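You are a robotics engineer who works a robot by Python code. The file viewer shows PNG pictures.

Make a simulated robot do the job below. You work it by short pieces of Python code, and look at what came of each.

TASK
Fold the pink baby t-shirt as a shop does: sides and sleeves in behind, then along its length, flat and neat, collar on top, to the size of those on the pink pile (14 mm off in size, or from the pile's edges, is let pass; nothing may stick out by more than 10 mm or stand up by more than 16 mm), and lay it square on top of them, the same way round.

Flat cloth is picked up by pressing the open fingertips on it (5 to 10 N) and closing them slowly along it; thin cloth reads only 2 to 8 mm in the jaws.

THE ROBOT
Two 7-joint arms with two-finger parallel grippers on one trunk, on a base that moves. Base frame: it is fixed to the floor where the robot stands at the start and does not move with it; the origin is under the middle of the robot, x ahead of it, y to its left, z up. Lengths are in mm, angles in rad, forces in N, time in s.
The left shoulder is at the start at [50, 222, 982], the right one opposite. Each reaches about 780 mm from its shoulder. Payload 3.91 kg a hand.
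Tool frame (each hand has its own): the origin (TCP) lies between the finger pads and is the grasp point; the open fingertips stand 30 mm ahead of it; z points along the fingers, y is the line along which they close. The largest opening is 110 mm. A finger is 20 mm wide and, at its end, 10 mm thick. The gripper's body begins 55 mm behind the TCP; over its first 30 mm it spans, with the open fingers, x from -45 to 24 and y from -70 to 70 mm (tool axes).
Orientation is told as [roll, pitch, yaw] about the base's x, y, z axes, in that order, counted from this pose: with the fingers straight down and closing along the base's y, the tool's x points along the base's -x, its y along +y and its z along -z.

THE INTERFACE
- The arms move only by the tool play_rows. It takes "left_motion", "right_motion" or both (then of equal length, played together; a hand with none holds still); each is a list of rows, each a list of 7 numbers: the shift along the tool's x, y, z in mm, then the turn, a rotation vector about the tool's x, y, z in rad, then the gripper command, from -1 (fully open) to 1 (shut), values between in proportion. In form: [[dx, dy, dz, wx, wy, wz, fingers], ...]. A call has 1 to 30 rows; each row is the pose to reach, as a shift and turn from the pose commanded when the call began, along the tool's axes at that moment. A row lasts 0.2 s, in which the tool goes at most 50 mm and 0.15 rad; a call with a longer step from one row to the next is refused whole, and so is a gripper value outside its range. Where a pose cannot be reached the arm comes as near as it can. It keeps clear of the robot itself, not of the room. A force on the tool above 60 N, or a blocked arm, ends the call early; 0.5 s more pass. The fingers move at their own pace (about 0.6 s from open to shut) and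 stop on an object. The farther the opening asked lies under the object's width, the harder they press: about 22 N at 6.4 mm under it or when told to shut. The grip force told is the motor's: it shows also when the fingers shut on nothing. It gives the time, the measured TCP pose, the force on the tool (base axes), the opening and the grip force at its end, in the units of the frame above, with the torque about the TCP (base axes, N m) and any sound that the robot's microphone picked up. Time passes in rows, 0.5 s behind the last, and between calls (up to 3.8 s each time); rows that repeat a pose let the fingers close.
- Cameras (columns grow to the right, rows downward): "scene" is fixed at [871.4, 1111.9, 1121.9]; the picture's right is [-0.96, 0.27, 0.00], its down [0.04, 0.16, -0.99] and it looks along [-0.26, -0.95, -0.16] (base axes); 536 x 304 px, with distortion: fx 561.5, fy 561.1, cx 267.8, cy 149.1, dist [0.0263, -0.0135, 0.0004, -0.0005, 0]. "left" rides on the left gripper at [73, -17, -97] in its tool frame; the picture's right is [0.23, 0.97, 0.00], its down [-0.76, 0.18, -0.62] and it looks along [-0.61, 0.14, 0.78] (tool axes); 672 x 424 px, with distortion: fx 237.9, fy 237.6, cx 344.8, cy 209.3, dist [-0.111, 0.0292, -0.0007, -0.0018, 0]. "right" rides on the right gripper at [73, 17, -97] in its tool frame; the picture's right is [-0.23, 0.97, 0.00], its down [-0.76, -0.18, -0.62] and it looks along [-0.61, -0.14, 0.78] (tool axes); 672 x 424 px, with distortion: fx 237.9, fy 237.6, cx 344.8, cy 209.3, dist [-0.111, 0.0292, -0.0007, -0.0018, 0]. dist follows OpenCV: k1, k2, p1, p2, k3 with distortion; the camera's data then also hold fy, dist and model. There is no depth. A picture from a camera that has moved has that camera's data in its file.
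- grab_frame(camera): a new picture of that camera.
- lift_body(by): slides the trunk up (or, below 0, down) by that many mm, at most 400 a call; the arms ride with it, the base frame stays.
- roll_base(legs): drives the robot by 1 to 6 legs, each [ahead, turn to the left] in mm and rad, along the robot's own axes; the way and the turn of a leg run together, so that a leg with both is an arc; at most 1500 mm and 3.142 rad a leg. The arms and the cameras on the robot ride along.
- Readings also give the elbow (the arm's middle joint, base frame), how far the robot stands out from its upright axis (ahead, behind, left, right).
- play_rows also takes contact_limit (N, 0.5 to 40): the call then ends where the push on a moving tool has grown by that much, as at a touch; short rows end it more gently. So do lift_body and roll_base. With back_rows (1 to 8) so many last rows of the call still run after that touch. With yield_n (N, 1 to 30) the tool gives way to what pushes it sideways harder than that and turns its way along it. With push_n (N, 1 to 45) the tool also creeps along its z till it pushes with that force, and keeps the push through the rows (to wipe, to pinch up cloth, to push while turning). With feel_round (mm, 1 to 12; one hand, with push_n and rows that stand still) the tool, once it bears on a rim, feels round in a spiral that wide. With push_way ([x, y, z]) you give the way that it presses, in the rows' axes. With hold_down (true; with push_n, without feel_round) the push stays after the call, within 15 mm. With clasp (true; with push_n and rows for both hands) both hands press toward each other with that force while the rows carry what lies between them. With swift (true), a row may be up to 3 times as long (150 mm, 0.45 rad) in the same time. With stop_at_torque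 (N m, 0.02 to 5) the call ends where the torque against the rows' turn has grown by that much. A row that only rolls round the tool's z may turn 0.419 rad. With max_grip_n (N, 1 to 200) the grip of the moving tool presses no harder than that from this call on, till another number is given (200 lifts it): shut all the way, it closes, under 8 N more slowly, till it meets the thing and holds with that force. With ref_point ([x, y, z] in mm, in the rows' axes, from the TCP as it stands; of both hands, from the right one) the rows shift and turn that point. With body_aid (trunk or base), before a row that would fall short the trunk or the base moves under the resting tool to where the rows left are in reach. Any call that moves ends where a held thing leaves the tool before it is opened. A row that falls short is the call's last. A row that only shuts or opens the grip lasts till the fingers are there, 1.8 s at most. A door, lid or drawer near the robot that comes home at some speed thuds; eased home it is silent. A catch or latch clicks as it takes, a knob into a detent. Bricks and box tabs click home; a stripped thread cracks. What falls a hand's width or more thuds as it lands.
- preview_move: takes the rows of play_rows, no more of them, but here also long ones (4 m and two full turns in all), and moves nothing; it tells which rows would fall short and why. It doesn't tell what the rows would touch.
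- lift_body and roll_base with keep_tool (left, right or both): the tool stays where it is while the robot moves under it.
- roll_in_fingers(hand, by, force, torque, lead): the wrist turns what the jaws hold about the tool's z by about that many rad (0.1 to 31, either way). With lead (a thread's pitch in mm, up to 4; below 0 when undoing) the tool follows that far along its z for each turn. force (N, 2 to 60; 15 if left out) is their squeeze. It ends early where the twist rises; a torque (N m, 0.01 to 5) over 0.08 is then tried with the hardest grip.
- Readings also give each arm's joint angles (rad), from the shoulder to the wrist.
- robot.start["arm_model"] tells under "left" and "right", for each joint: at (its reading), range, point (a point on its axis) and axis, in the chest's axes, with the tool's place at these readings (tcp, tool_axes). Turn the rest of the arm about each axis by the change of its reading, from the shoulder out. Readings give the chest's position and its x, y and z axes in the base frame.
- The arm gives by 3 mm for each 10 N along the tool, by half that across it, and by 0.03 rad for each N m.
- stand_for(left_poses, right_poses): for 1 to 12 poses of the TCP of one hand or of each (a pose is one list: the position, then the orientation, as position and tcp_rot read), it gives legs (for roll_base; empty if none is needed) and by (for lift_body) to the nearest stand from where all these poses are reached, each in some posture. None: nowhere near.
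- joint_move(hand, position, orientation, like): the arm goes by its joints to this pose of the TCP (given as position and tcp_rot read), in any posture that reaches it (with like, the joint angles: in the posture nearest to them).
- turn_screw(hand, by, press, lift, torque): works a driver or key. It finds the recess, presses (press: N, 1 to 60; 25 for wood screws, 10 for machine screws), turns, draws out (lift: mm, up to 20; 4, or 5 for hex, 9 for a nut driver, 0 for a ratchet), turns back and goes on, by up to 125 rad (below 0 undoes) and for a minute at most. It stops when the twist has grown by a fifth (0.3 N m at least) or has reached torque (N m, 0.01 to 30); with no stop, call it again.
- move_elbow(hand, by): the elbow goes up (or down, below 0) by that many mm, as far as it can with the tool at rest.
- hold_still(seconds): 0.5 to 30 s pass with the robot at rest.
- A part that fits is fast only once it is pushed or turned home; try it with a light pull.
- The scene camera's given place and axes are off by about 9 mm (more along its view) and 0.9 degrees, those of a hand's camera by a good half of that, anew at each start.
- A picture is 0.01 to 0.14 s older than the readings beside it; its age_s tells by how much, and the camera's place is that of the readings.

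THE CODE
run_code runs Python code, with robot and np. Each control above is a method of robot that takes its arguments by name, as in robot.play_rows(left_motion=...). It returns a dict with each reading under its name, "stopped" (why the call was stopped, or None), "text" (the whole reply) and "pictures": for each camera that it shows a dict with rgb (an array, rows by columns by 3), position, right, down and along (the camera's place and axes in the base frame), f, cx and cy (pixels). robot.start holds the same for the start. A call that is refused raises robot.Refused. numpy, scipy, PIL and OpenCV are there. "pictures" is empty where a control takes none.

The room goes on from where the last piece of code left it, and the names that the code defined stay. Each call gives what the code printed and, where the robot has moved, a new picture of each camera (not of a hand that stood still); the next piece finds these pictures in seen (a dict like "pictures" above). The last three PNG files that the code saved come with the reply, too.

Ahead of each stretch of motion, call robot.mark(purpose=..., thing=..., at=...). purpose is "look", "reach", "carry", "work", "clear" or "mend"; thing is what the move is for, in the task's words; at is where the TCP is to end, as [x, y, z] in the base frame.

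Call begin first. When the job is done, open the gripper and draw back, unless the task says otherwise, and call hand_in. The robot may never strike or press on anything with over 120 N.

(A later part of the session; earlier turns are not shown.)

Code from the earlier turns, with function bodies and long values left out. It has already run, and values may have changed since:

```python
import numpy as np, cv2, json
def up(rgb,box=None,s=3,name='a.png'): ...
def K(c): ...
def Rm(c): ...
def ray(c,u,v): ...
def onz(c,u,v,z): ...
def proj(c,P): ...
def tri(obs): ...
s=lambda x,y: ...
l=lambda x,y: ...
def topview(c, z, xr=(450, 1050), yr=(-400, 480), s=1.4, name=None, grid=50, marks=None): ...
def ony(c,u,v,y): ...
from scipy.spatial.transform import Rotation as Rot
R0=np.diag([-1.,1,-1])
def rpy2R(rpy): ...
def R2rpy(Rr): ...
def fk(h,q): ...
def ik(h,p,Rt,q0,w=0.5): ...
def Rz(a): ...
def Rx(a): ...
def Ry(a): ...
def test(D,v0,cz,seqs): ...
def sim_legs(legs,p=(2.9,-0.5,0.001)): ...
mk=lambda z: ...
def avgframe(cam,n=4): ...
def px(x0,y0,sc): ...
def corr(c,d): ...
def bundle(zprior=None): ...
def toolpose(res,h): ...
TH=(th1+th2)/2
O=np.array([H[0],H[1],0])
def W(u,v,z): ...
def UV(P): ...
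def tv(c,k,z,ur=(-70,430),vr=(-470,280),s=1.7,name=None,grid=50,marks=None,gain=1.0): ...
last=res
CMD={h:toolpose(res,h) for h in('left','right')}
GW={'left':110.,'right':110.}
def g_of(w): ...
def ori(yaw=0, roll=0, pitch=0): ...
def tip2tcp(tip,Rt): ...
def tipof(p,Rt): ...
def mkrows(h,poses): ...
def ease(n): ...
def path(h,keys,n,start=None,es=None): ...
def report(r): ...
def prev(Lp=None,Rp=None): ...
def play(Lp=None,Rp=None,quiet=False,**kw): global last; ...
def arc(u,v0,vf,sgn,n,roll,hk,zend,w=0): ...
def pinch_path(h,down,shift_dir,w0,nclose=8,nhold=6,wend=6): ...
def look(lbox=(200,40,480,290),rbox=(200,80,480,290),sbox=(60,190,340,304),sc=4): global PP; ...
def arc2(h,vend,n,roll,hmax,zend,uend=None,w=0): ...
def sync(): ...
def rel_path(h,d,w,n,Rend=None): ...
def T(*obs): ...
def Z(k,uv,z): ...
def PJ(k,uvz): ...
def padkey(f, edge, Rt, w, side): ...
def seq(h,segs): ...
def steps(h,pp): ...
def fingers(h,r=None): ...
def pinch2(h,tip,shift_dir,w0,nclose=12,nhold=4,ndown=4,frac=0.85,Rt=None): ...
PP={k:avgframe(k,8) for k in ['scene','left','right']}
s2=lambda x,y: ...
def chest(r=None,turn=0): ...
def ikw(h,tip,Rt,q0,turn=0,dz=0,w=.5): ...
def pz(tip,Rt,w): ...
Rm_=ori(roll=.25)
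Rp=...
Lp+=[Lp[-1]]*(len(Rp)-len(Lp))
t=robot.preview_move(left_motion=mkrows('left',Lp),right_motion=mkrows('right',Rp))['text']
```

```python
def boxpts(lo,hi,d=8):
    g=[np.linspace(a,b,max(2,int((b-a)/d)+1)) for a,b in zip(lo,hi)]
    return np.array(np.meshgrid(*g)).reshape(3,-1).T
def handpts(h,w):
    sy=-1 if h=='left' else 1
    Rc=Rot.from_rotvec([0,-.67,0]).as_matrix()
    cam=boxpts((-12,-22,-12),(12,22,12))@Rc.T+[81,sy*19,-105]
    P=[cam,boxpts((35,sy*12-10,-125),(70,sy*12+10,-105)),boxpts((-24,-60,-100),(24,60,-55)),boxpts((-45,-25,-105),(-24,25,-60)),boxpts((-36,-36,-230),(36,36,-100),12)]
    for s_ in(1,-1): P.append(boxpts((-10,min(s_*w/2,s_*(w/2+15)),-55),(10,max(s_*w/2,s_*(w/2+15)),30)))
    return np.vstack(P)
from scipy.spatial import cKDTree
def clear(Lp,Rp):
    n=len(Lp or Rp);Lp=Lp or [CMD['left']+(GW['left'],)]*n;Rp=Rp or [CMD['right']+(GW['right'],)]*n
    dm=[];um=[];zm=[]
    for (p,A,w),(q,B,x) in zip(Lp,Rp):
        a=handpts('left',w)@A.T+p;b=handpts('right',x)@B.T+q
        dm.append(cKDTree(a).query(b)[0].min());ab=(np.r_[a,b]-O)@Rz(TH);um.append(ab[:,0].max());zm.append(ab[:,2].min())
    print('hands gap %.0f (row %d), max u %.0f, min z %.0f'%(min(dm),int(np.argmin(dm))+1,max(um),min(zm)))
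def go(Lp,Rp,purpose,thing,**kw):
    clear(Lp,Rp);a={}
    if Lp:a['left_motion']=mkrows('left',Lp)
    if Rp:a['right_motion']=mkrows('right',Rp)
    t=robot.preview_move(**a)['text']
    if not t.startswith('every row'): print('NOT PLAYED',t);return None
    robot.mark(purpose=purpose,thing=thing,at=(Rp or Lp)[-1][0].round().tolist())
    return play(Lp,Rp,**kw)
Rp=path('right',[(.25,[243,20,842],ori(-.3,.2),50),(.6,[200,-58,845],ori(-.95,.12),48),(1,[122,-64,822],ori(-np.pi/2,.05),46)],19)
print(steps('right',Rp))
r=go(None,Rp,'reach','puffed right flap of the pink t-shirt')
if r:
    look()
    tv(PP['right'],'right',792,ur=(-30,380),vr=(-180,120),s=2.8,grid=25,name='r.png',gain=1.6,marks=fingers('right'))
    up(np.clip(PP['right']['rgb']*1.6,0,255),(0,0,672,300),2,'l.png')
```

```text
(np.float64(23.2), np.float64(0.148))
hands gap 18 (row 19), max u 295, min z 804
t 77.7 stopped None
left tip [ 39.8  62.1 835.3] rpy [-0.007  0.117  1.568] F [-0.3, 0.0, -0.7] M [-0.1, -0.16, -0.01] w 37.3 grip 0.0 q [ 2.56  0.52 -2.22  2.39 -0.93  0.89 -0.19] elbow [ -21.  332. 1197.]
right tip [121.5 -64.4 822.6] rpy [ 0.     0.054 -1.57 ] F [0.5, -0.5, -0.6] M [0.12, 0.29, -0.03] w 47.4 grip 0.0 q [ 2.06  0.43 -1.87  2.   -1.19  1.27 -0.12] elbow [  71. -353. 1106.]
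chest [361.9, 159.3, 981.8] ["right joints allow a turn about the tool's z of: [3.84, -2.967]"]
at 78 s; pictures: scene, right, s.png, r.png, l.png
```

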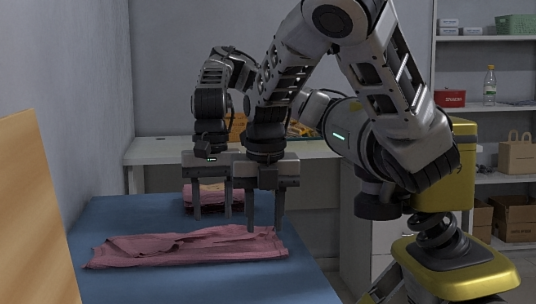

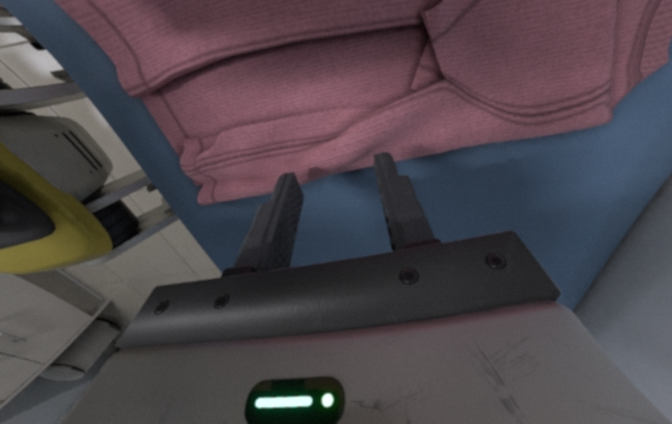

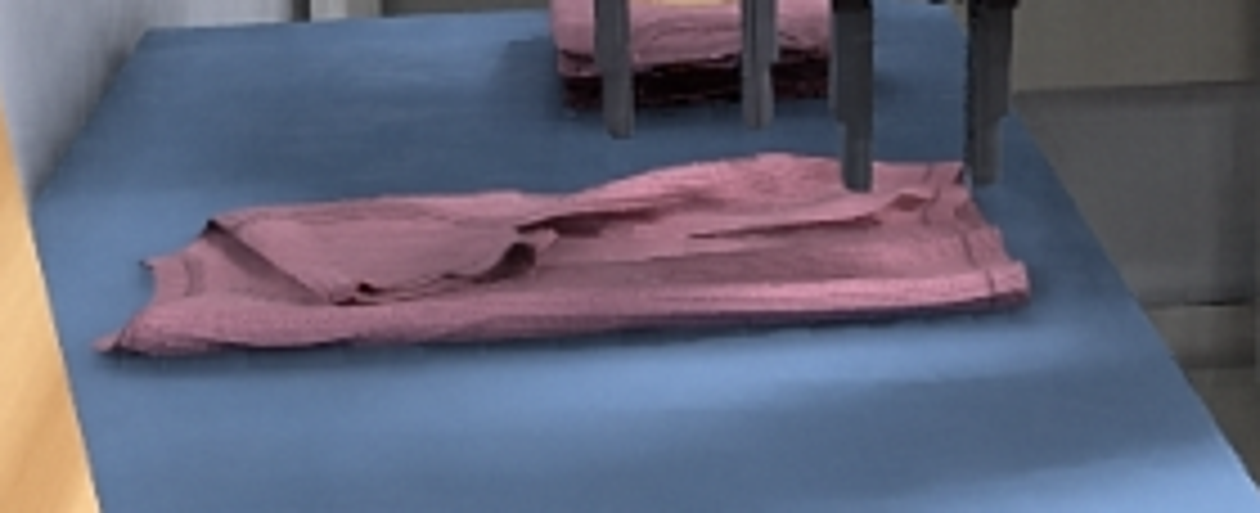

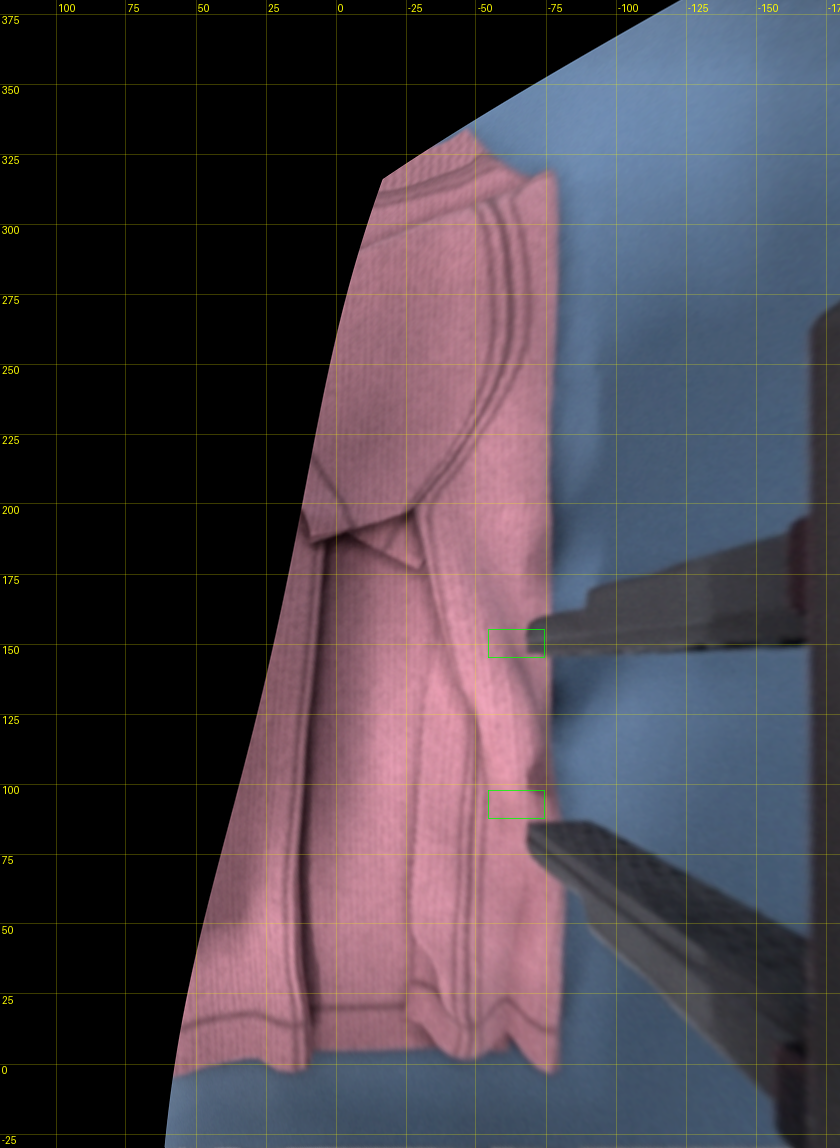

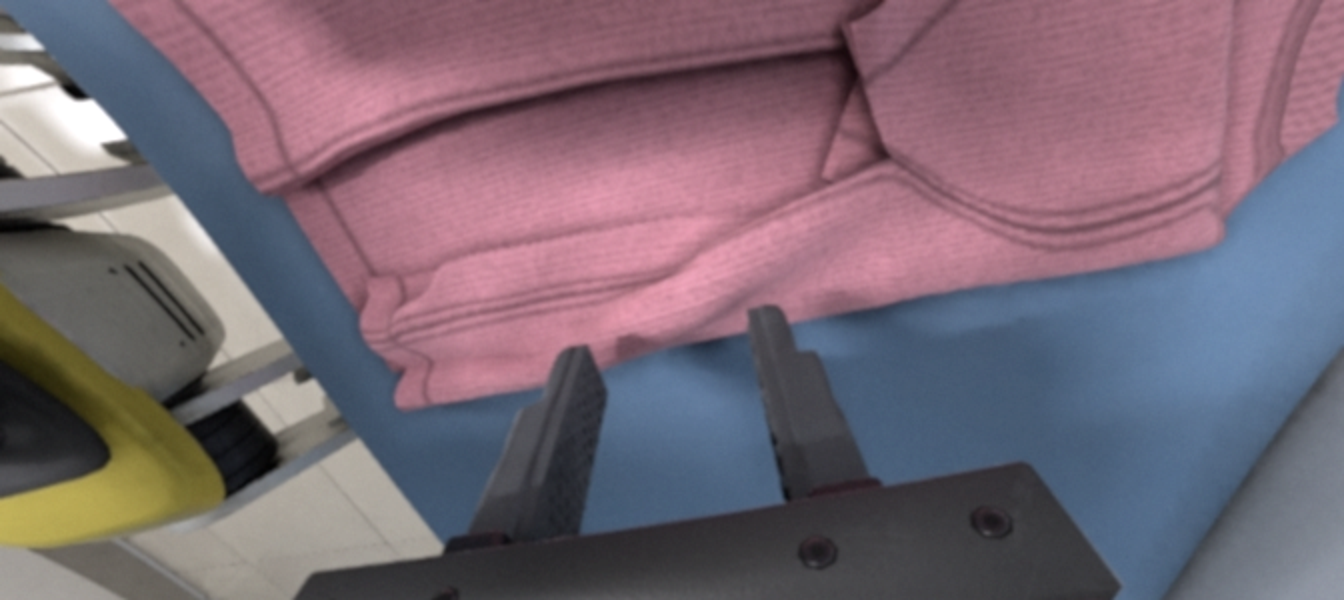

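```python
Rt=ori(-np.pi/2,.03)
Rp=seq('right',[([(.45,[110,-57,806],Rt,32),(1,[110,-66,785],Rt,32)],8)]);Rp+=[Rp[-1]]*2
Rp+=path('right',[(1,[104,-68,812],Rt,34)],4,start=([110,-66,785],Rt,32))
r=go(None,Rp,'work','pat the right flap of the pink t-shirt flat')
if r:
    look()
    tv(PP['right'],'right',789,ur=(-30,380),vr=(-180,120),s=2.8,grid=25,name='r.png',gain=1.6)
    up(np.clip(PP['right']['rgb']*1.6,0,255),(0,0,672,300),2,'l.png')
```

```text
hands gap 9 (row 4), max u 180, min z 785
t 80.8 stopped None
left tip [ 39.8  62.1 835.3] rpy [-0.007  0.117  1.568] F [-0.4, -0.6, -1.0] M [-0.03, -0.17, 0.01] w 37.3 grip 0.1 q [ 2.56  0.52 -2.22  2.39 -0.93  0.89 -0.19] elbow [ -21.  332. 1197.]
right tip [104.  -68.5 812.6] rpy [-0.002  0.037 -1.57 ] F [-1.4, 0.6, 0.3] M [-0.09, 0.0, -0.05] w 32.3 grip 0.1 q [ 2.05  0.43 -1.88  2.07 -1.22  1.26 -0.05] elbow [  71. -354. 1105.]
chest [361.9, 159.2, 981.7] ["right joints allow a turn about the tool's z of: [3.84, -2.967]"]
at 81 s; pictures: scene, right, s.png, r.png, l.png
```

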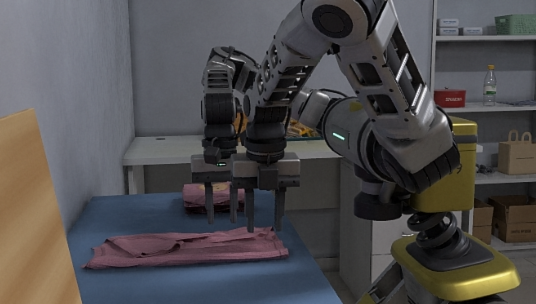

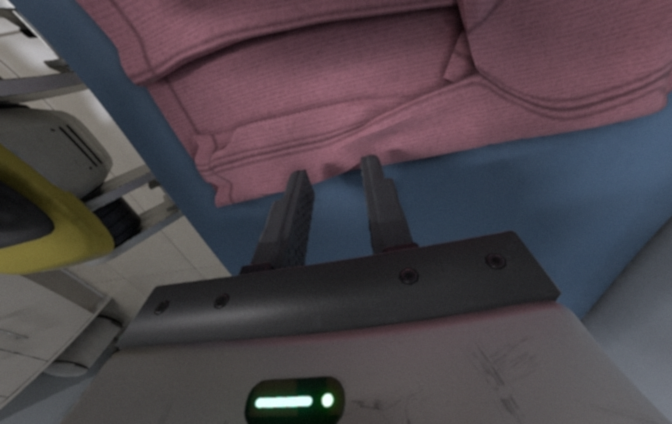

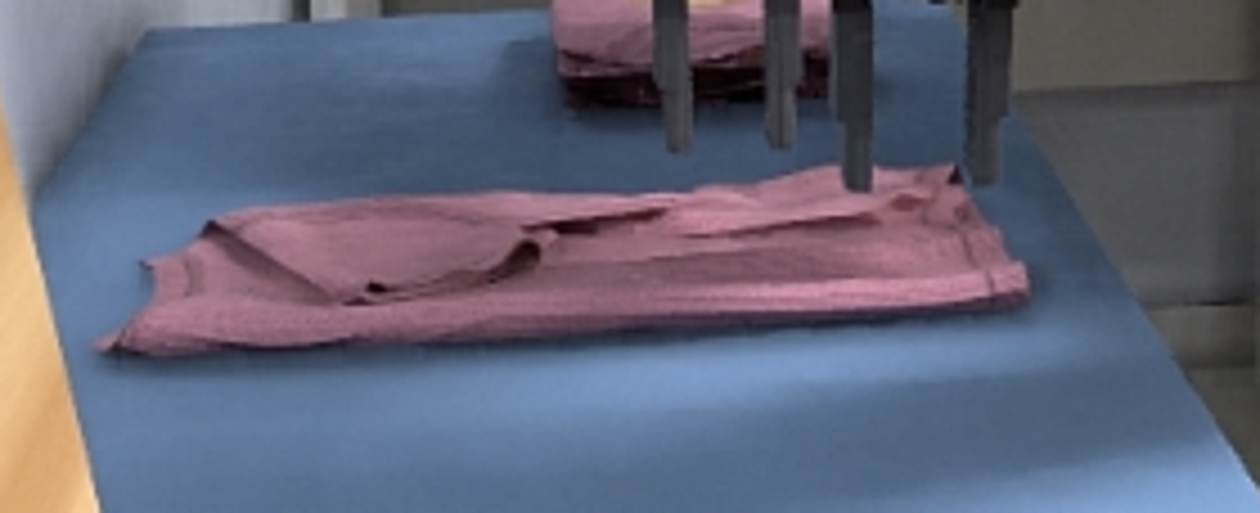

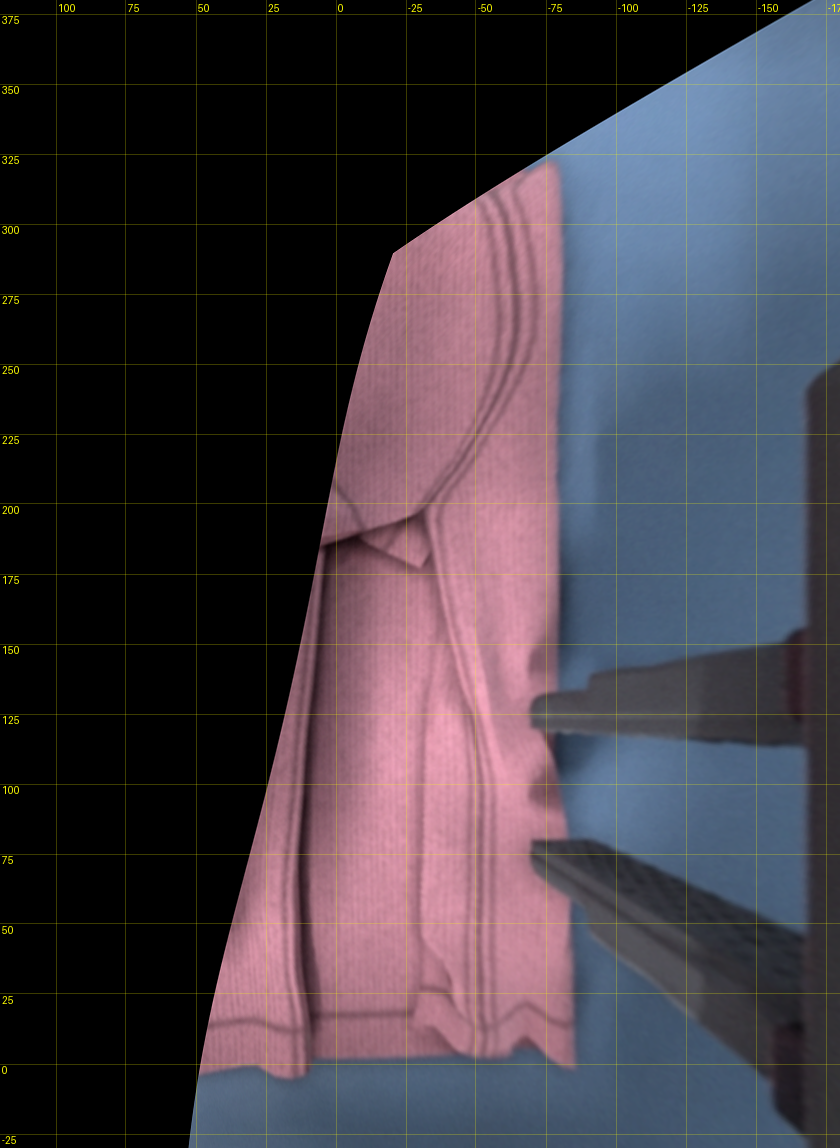

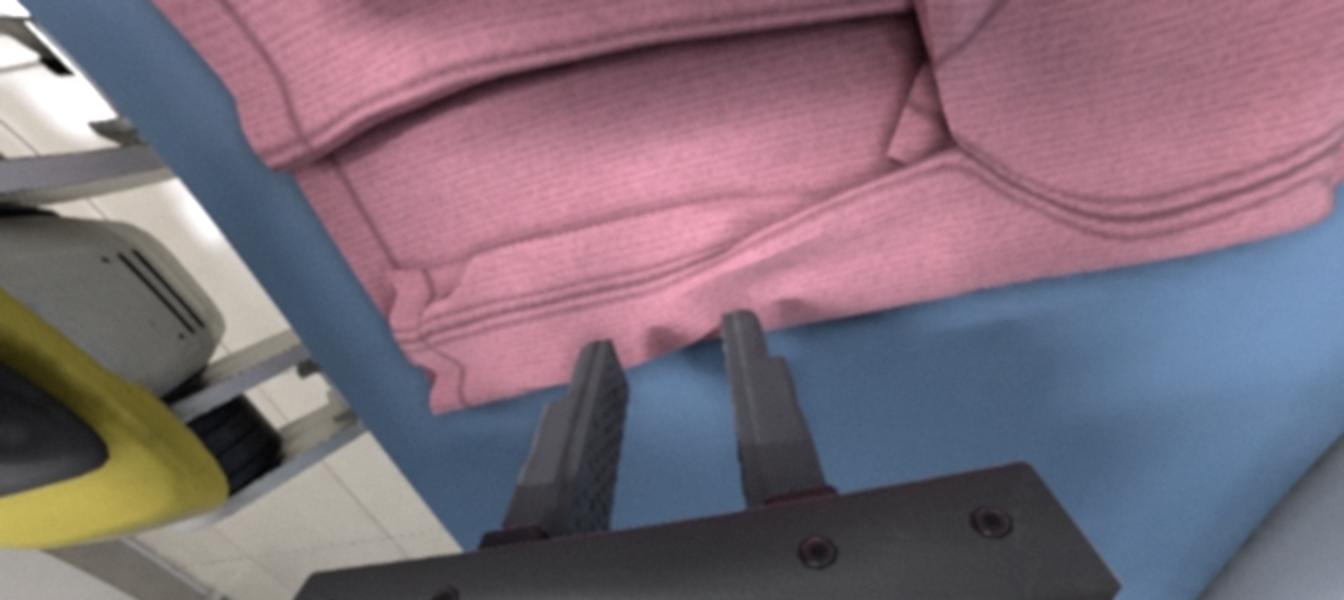

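```python
robot.mark(purpose='clear',thing='folded sides of the pink t-shirt',at=(CMD['right'][0]+[0,0,110]).round().tolist())
last=robot.lift_body(by=110);sync();report(last)
PP={k:avgframe(k,6) for k in ['scene','left','right']};P4=dict(PP)
tv(PP['right'],'right',788,ur=(-30,380),vr=(-440,120),s=2.3,grid=25,name='r.png',gain=1.6)
tv(PP['left'],'left',788,ur=(-30,380),vr=(-180,120),s=2.8,grid=25,name='l.png',gain=1.4)
```

```text
t 82.7 stopped None
left tip [ 39.7  62.1 944.8] rpy [-0.007  0.117  1.568] F [-0.7, 0.3, -0.6] M [-0.05, -0.31, 0.06] w 37.3 grip 0.0 q [ 2.55  0.52 -2.22  2.39 -0.94  0.9  -0.18] elbow [ -21.  332. 1306.]
right tip [103.9 -68.4 922.1] rpy [-0.003  0.037 -1.57 ] F [-0.3, 1.2, -0.1] M [-0.2, 0.07, -0.03] w 32.3 grip 0.0 q [ 2.06  0.43 -1.89  2.07 -1.21  1.25 -0.06] elbow [  71. -353. 1217.]
chest [361.9, 159.2, 1091.6] []
at 83 s; pictures: scene, right, left, r.png, l.png
```

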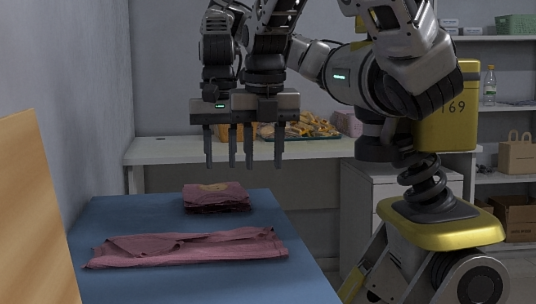

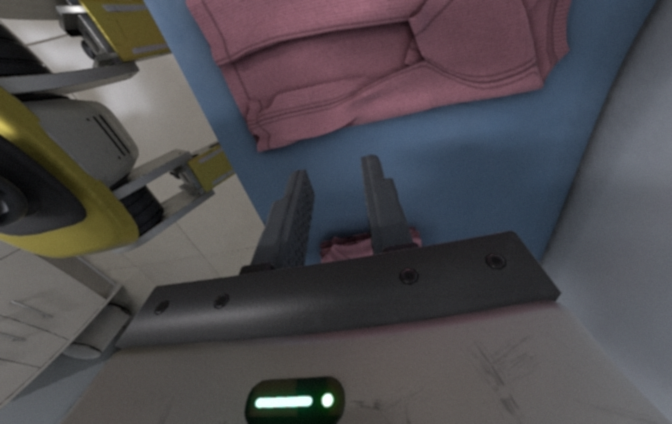

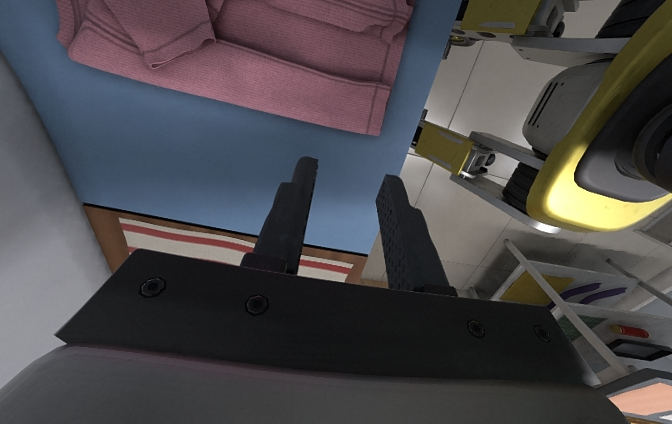

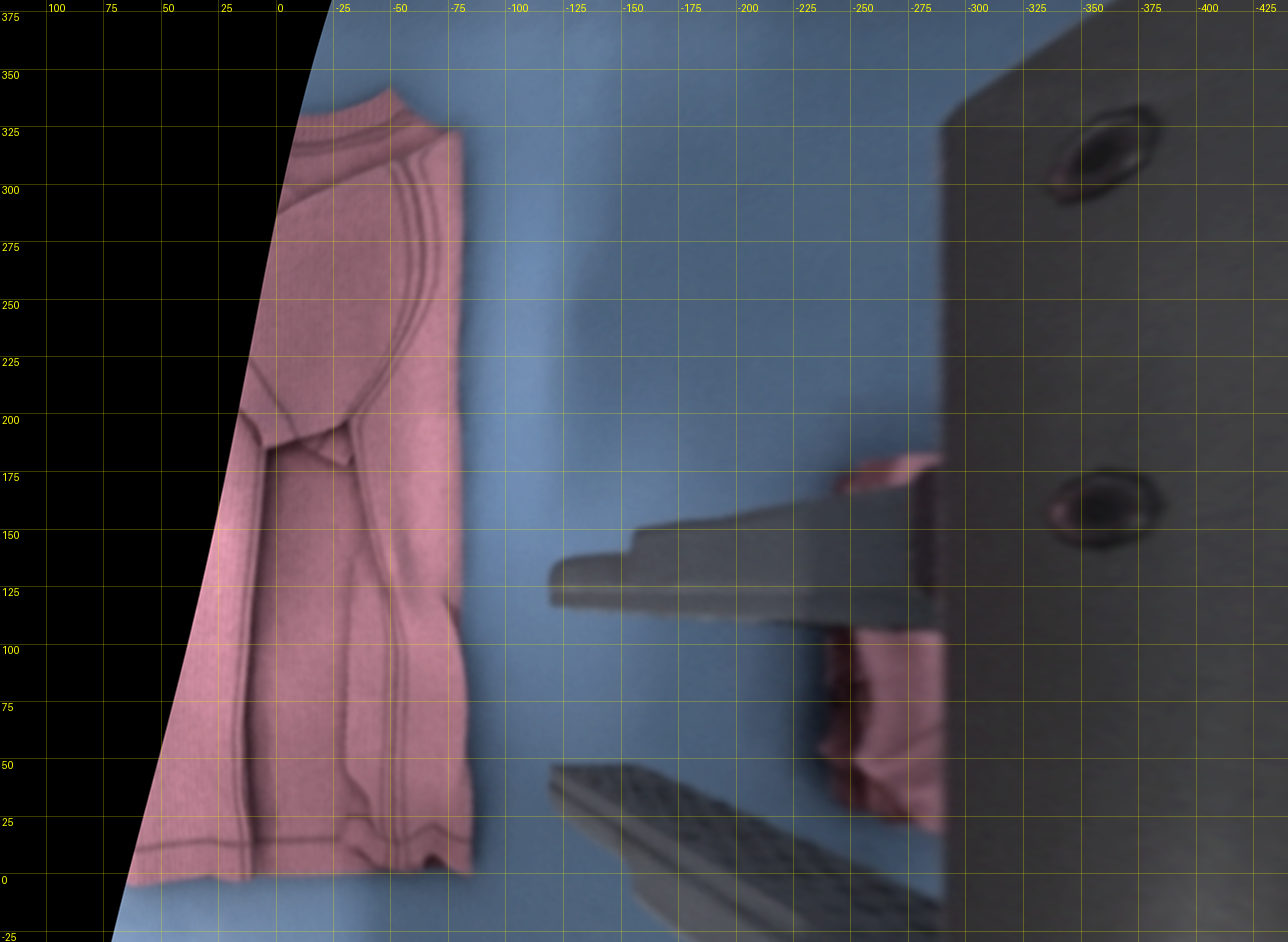

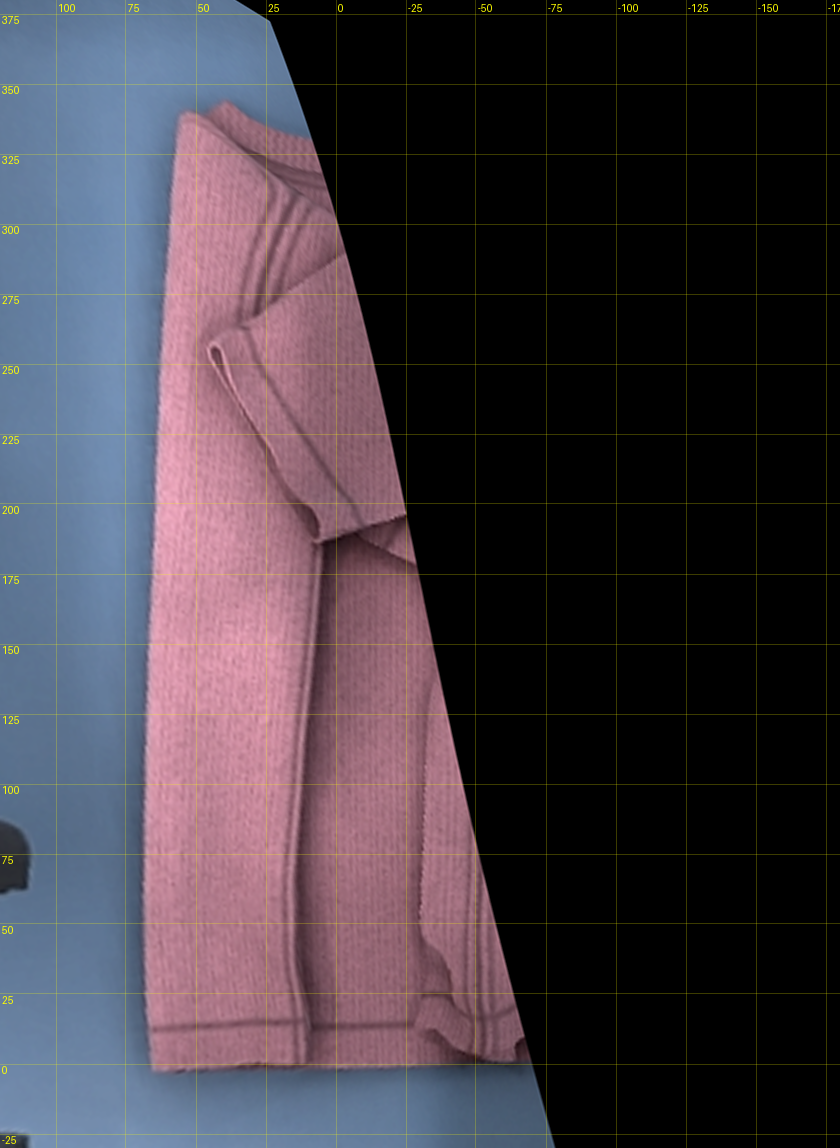

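```python
LEAN=.37;WH=40
def oL(pitch=0,lean=None): return Rz(TH)@Ry(pitch)@Rx(-(LEAN if lean is None else lean))@Rz(np.pi/2)@R0
def oR(pitch=0,lean=None): return Rz(TH)@Ry(pitch)@Rx((LEAN if lean is None else lean))@Rz(-np.pi/2)@R0
Lp=path('left',[(.5,[36,62,870],oL(lean=.30),WH),(1,[31,52,805],oL(),WH)],13)
Rp=path('right',[(.5,[75,-82,865],oR(lean=.34),WH),(1,[31,-70,805],oR(),WH)],13)
print(steps('left',Lp),steps('right',Rp))
clear(Lp,Rp)
def foldarc(tip0,tip1,o,n,hmax,pitch,w=0):
    out=[];tip0=np.array(tip0,float);tip1=np.array(tip1,float)
    for t in ease(n):
        a=np.pi*t;f=(1-np.cos(a))/2
        tip=np.r_[tip0[:2]+(tip1-tip0)[:2]*f,tip0[2]+hmax*np.sin(a)+(tip1[2]-tip0[2])*t];Rt=o(pitch*t)
        out.append((tip2tcp(tip,Rt),Rt,w))
    return out
A=[pz((31,52,788),oL(),WH)]+foldarc((46,52,788),(292,50,812),oL,12,100,.3);B=[pz((31,-70,788),oR(),WH)]+foldarc((46,-70,788),(292,-72,812),oR,12,100,.3)
clear(A,B);prev(Lp+A,Rp+B)
```

```text
(np.float64(16.6), np.float64(0.041)) (np.float64(16.1), np.float64(0.068))
hands gap 13 (row 4), max u 164, min z 801
hands gap 39 (row 9), max u 402, min z 784
every row is in reach
at 83 s; pictures: scene
```

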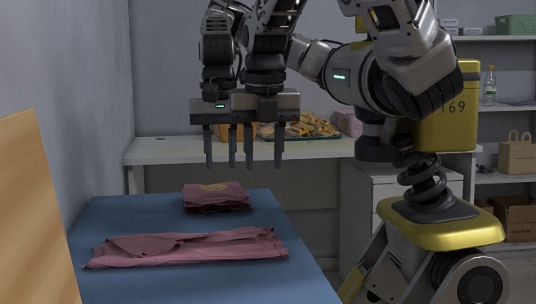

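```python
LEAN=.29
Lp=path('left',[(.5,[36,68,872],oL(lean=.27),WH),(1,[31,52,806],oL(),WH)],13)
Rp=path('right',[(.5,[72,-86,865],oR(lean=.29),WH),(1,[31,-70,806],oR(),WH)],13)
r=go(Lp,Rp,'reach','hem corners of the pink t-shirt')
if r:
    look()
    tv(PP['right'],'right',788,ur=(-30,140),vr=(-130,60),s=5,grid=25,name='r.png',gain=1.6,marks=fingers('right'))
    tv(PP['left'],'left',788,ur=(-30,140),vr=(-80,110),s=5,grid=25,name='l.png',gain=1.4,marks=fingers('left'))
```

```text
hands gap 13 (row 4), max u 163, min z 803
t 85.7 stopped None
left tip [ 31.   51.8 806.7] rpy [0.003 0.29  1.57 ] F [0.4, -1.0, -1.7] M [0.16, -0.13, 0.1] w 40.3 grip 0.0 q [ 1.89  0.65 -2.24  2.44 -1.84  0.79  0.22] elbow [  59.  366. 1157.]
right tip [ 30.9 -71.  806.5] rpy [ 0.002  0.286 -1.568] F [0.7, 1.6, 0.0] M [-0.06, 0.02, 0.03] w 39.4 grip 0.0 q [ 1.77  0.57 -2.09  2.4  -1.86  0.9   0.3 ] elbow [  79. -394. 1133.]
chest [361.9, 159.3, 1090.9] ["left joints allow a turn about the tool's z of: [3.491, -2.967]", "right joints allow a turn about the tool's z of: [2.793, -3.665]"]
at 86 s; pictures: scene, right, left, s.png, r.png, l.png
```

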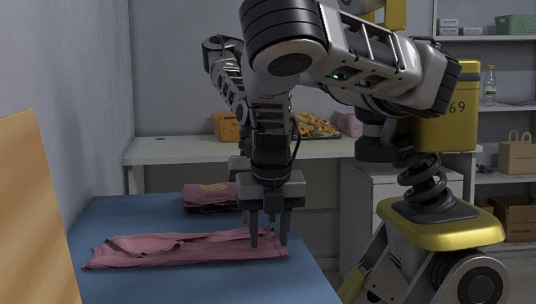

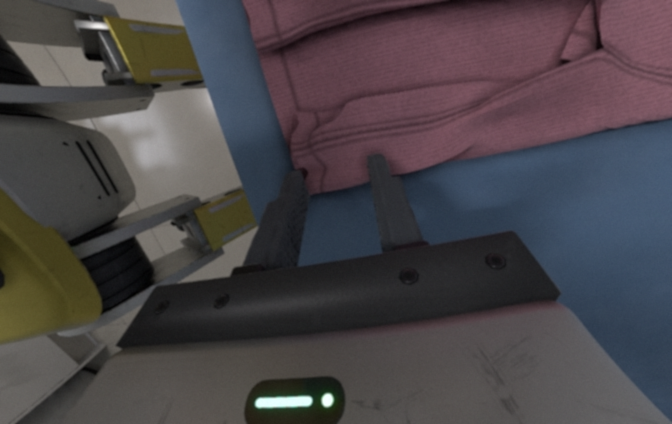

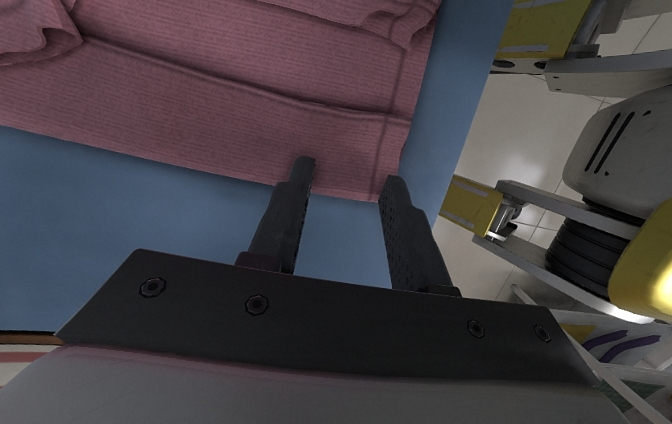

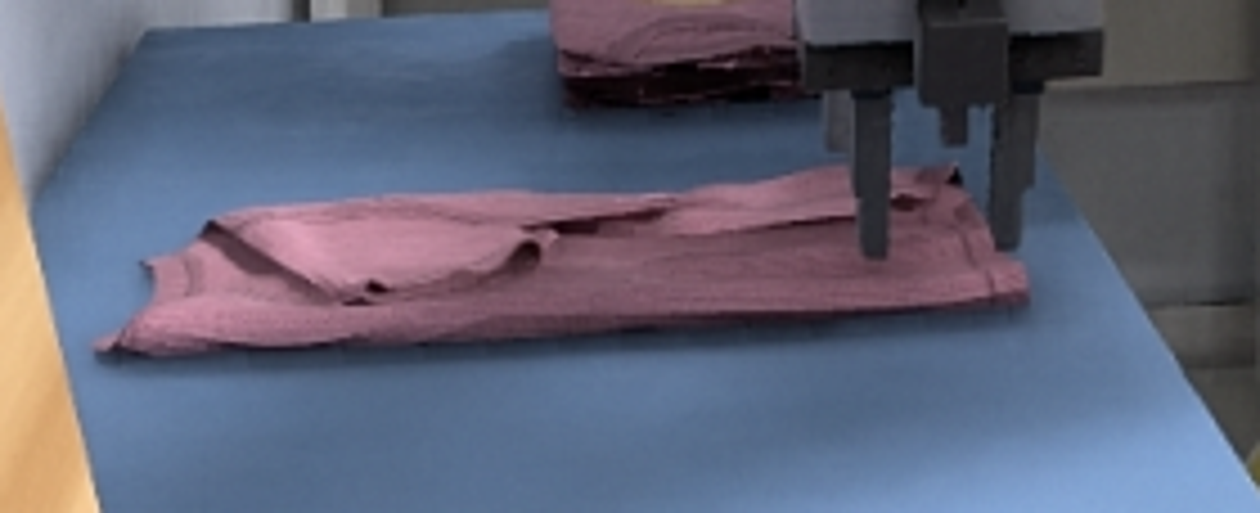

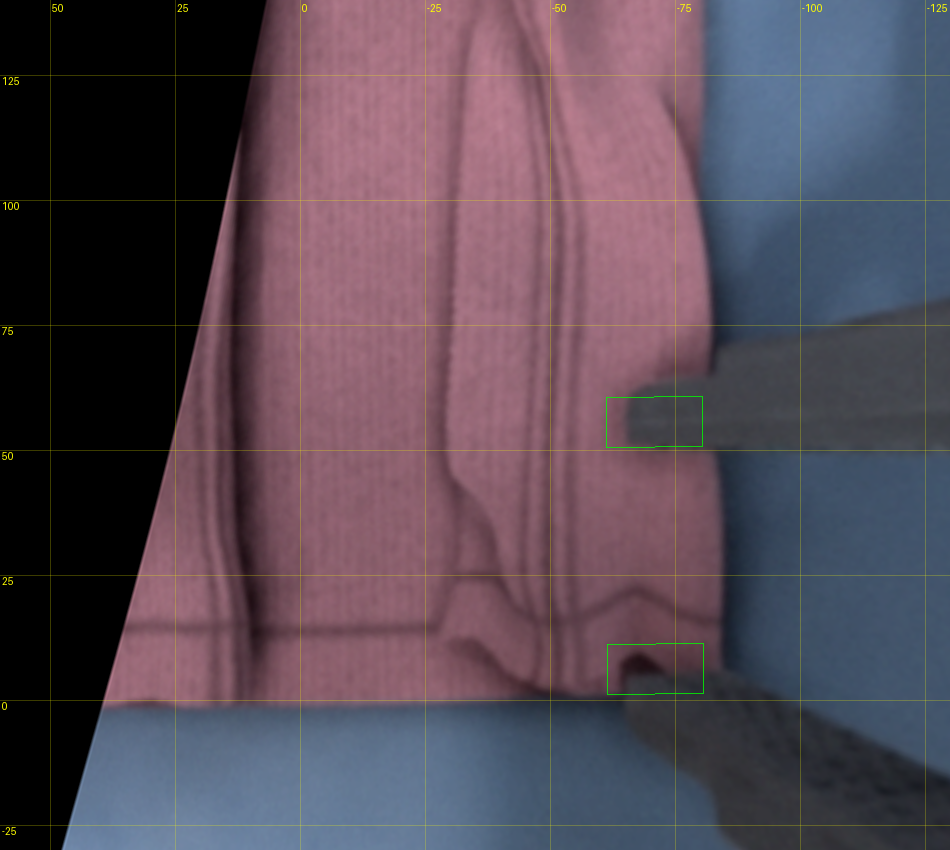

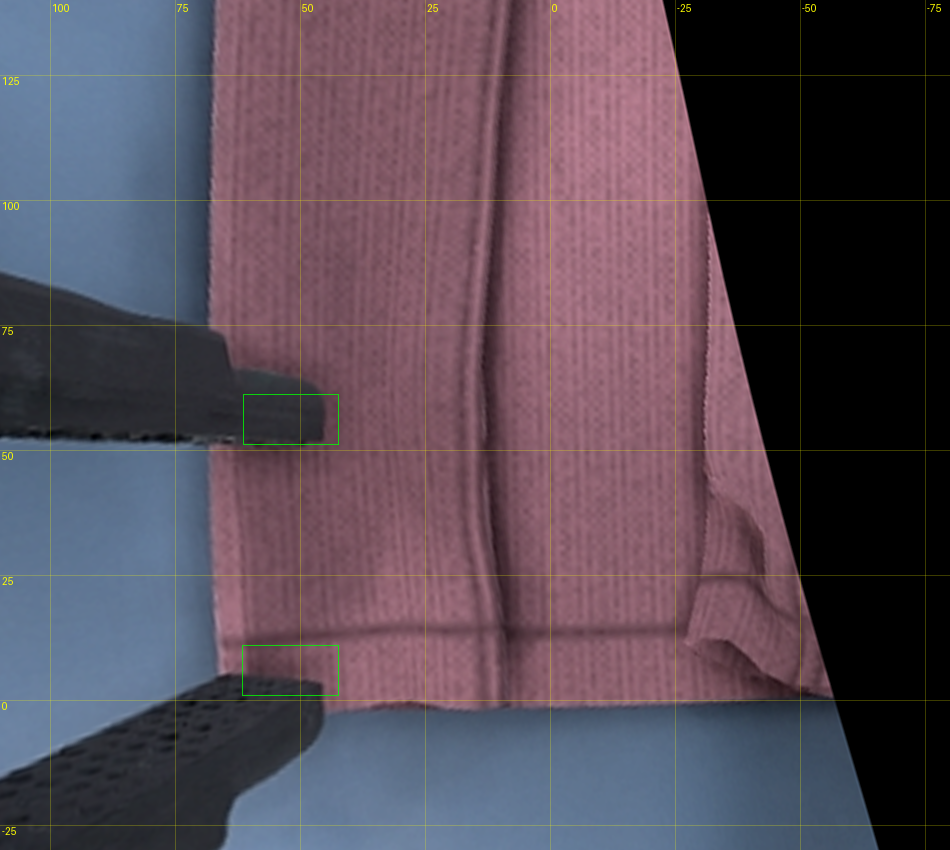

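```python
Lp=pinch2('left',[31,53,790],[1,0,0],WH,Rt=oL(),ndown=4,nhold=4);Rp=pinch2('right',[33,-68,790],[1,0,0],WH,Rt=oR(),ndown=4,nhold=4)
pw=(oL().T@np.array([0,0,-1.])).round(3).tolist();print(pw,(oR().T@np.array([0,0,-1.])).round(3))
r=go(Lp,Rp,'reach','hem corners of the pink t-shirt',push_n=9,push_way=pw)
if r: look(lbox=(150,0,480,240),rbox=(180,0,510,240),sc=3.8)
```

```text
[-0.286, 0.0, 0.958] [-0.286 -0.     0.958]
hands gap 12 (row 4), max u 109, min z 787
t 90.7 stopped None
left tip [ 44.4  52.4 786.5] rpy [0.002 0.297 1.572] F [-5.6, 0.6, 9.7] M [-0.02, -0.43, 0.07] w 7.0 grip 12.5 q [ 1.83  0.65 -2.26  2.38 -1.88  0.77  0.18] elbow [  63.  366. 1141.]
right tip [ 47.4 -68.2 784.9] rpy [ 0.002  0.29  -1.57 ] F [-1.8, 2.3, 7.0] M [-0.2, 0.35, -0.03] w 4.5 grip 22.2 q [ 1.71  0.56 -2.11  2.32 -1.89  0.87  0.25] elbow [  82. -391. 1117.]
chest [361.0, 159.4, 1090.9] ["left joints allow a turn about the tool's z of: [3.316, -2.967]", "right joints allow a turn about the tool's z of: [2.967, -3.665]"]
at 91 s; pictures: scene, right, left, l.png, r.png, s.png
```

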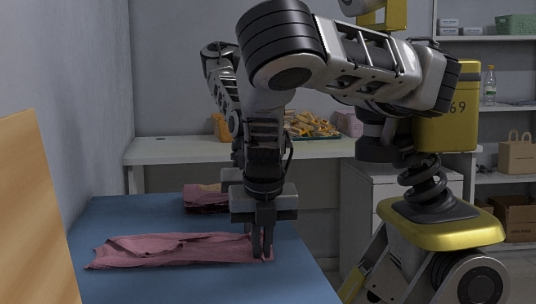

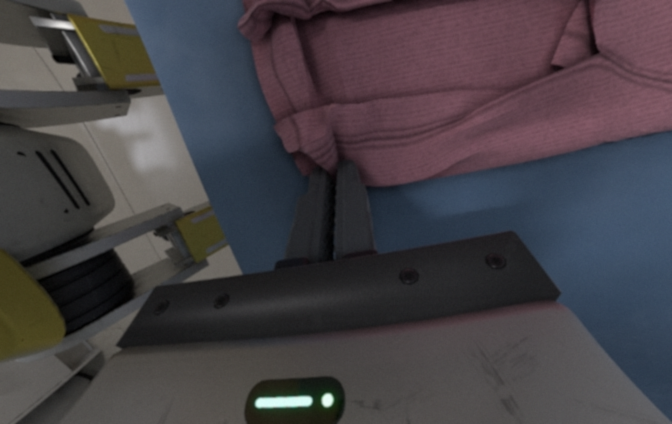

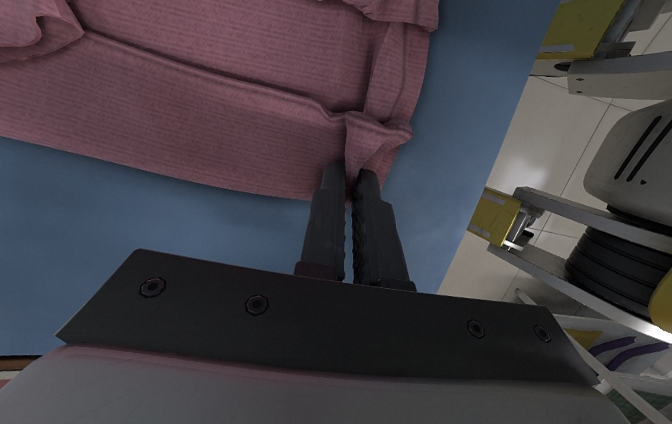

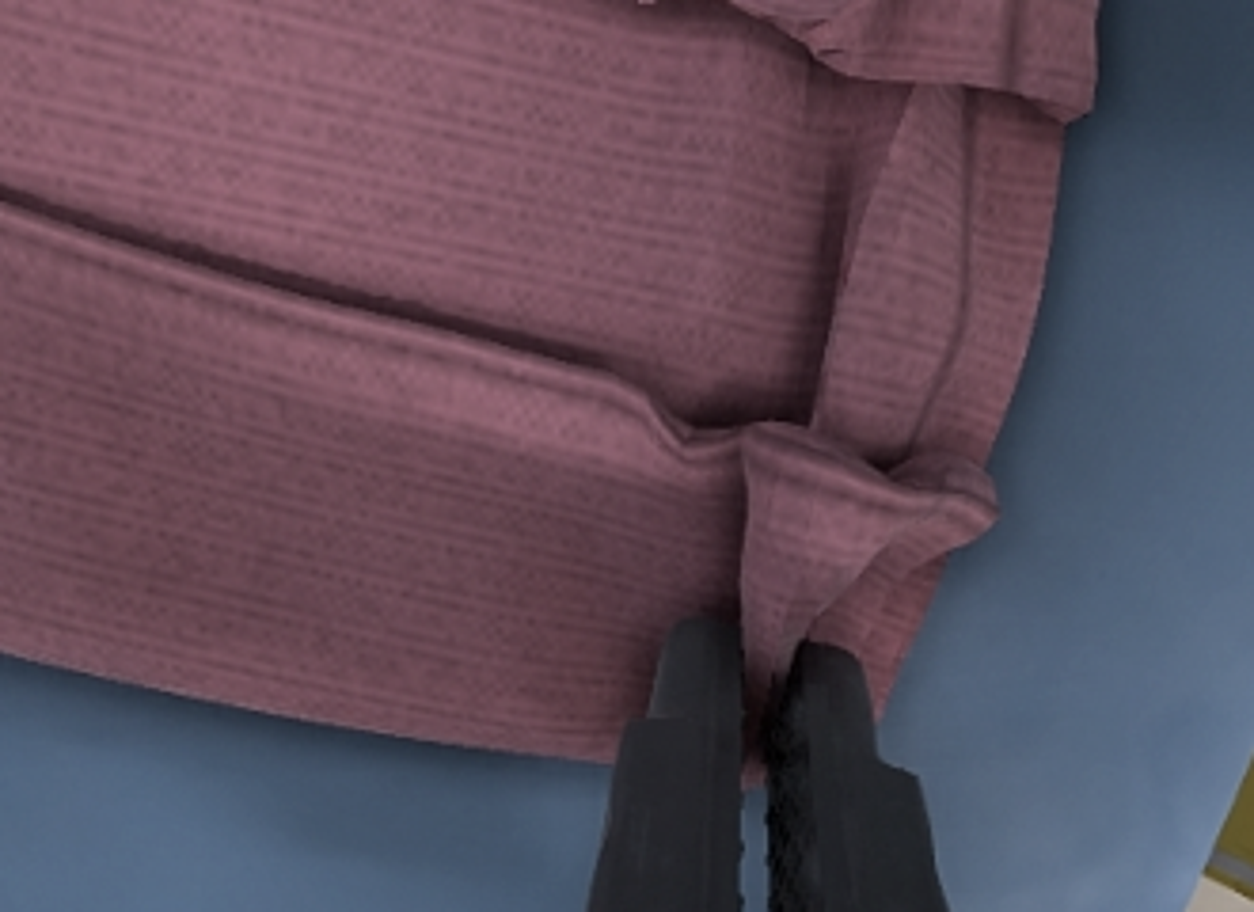

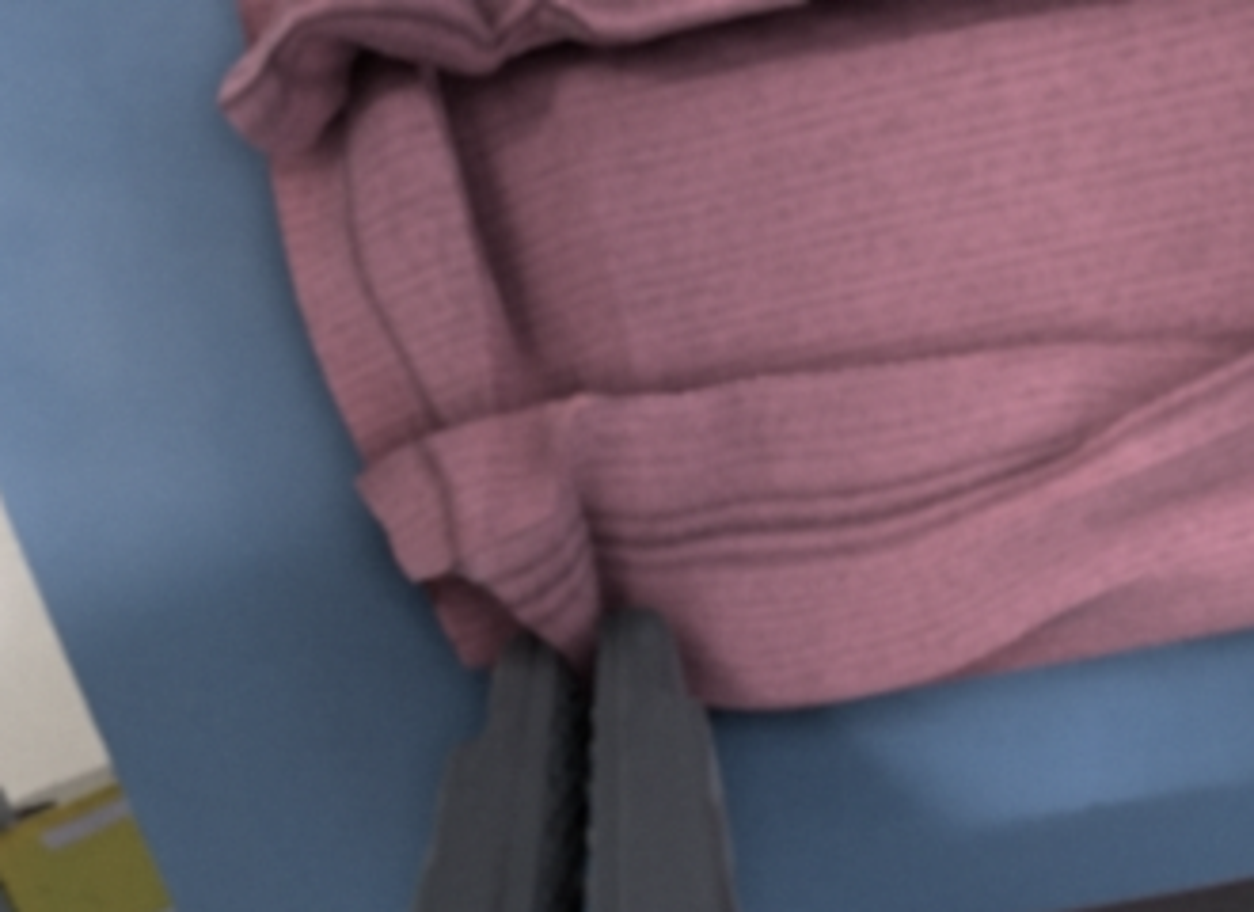

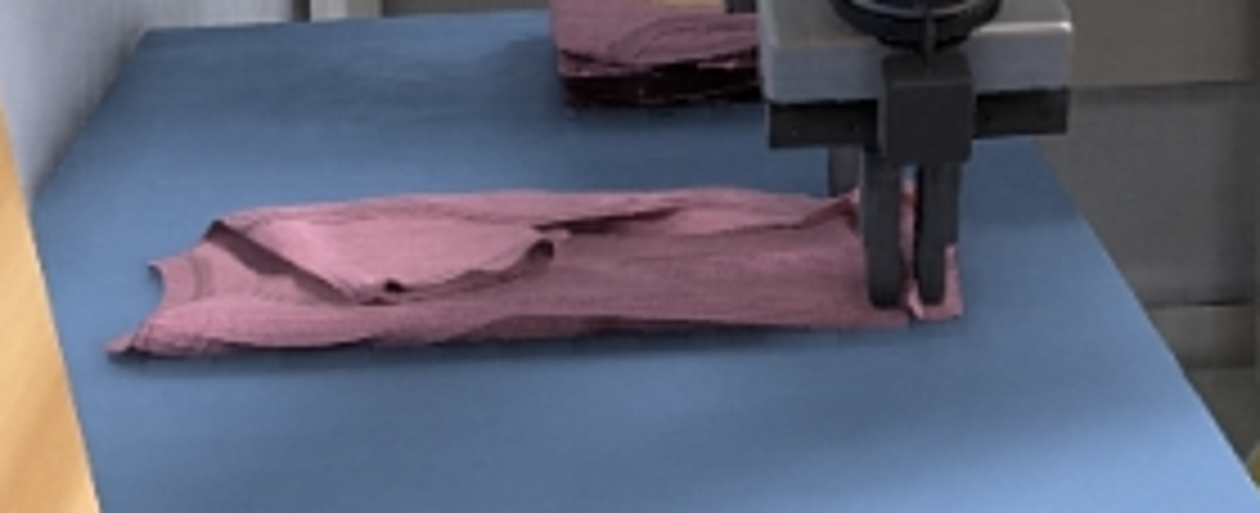

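```python
tl,tr=tipof(*CMD['left']),tipof(*CMD['right'])
Lp=foldarc(tl,(282,51,811),oL,26,101,.1);Rp=foldarc(tr,(284,-69.5,812),oR,26,101,.1)
r=go(Lp,Rp,'work','fold the pink t-shirt along its length')
if r:
    sync();look(sbox=(60,170,340,290))
    tv(PP['right'],'right',795,ur=(130,380),vr=(-130,60),s=4.2,grid=25,name='r.png',gain=1.7)
    tv(PP['left'],'left',795,ur=(130,380),vr=(-80,110),s=4.2,grid=25,name='l.png',gain=1.5)
```

```text
hands gap 11 (row 21), max u 357, min z 783
t 96.4 stopped None
left tip [284.1  51.  807.6] rpy [0.105 0.283 1.598] F [-0.5, -1.2, -1.0] M [0.08, -0.27, 0.09] w 6.7 grip 11.2 q [ 1.63  0.41 -1.94  1.26 -1.11  1.14 -0.86] elbow [ 102.  299. 1102.]
right tip [285.6 -70.  808.6] rpy [-0.105  0.283 -1.596] F [-1.0, -0.3, 1.0] M [-0.07, -0.18, -0.13] w 4.5 grip 21.1 q [ 1.6   0.34 -1.88  1.22 -1.16  1.16 -0.8 ] elbow [ 110. -329. 1093.]
chest [361.8, 159.2, 1092.0] ["left joints allow a turn about the tool's z of: [2.094, -4.189]", "right joints allow a turn about the tool's z of: [4.014, -2.269]"]
at 96 s; pictures: scene, right, left, s.png, r.png, l.png
```

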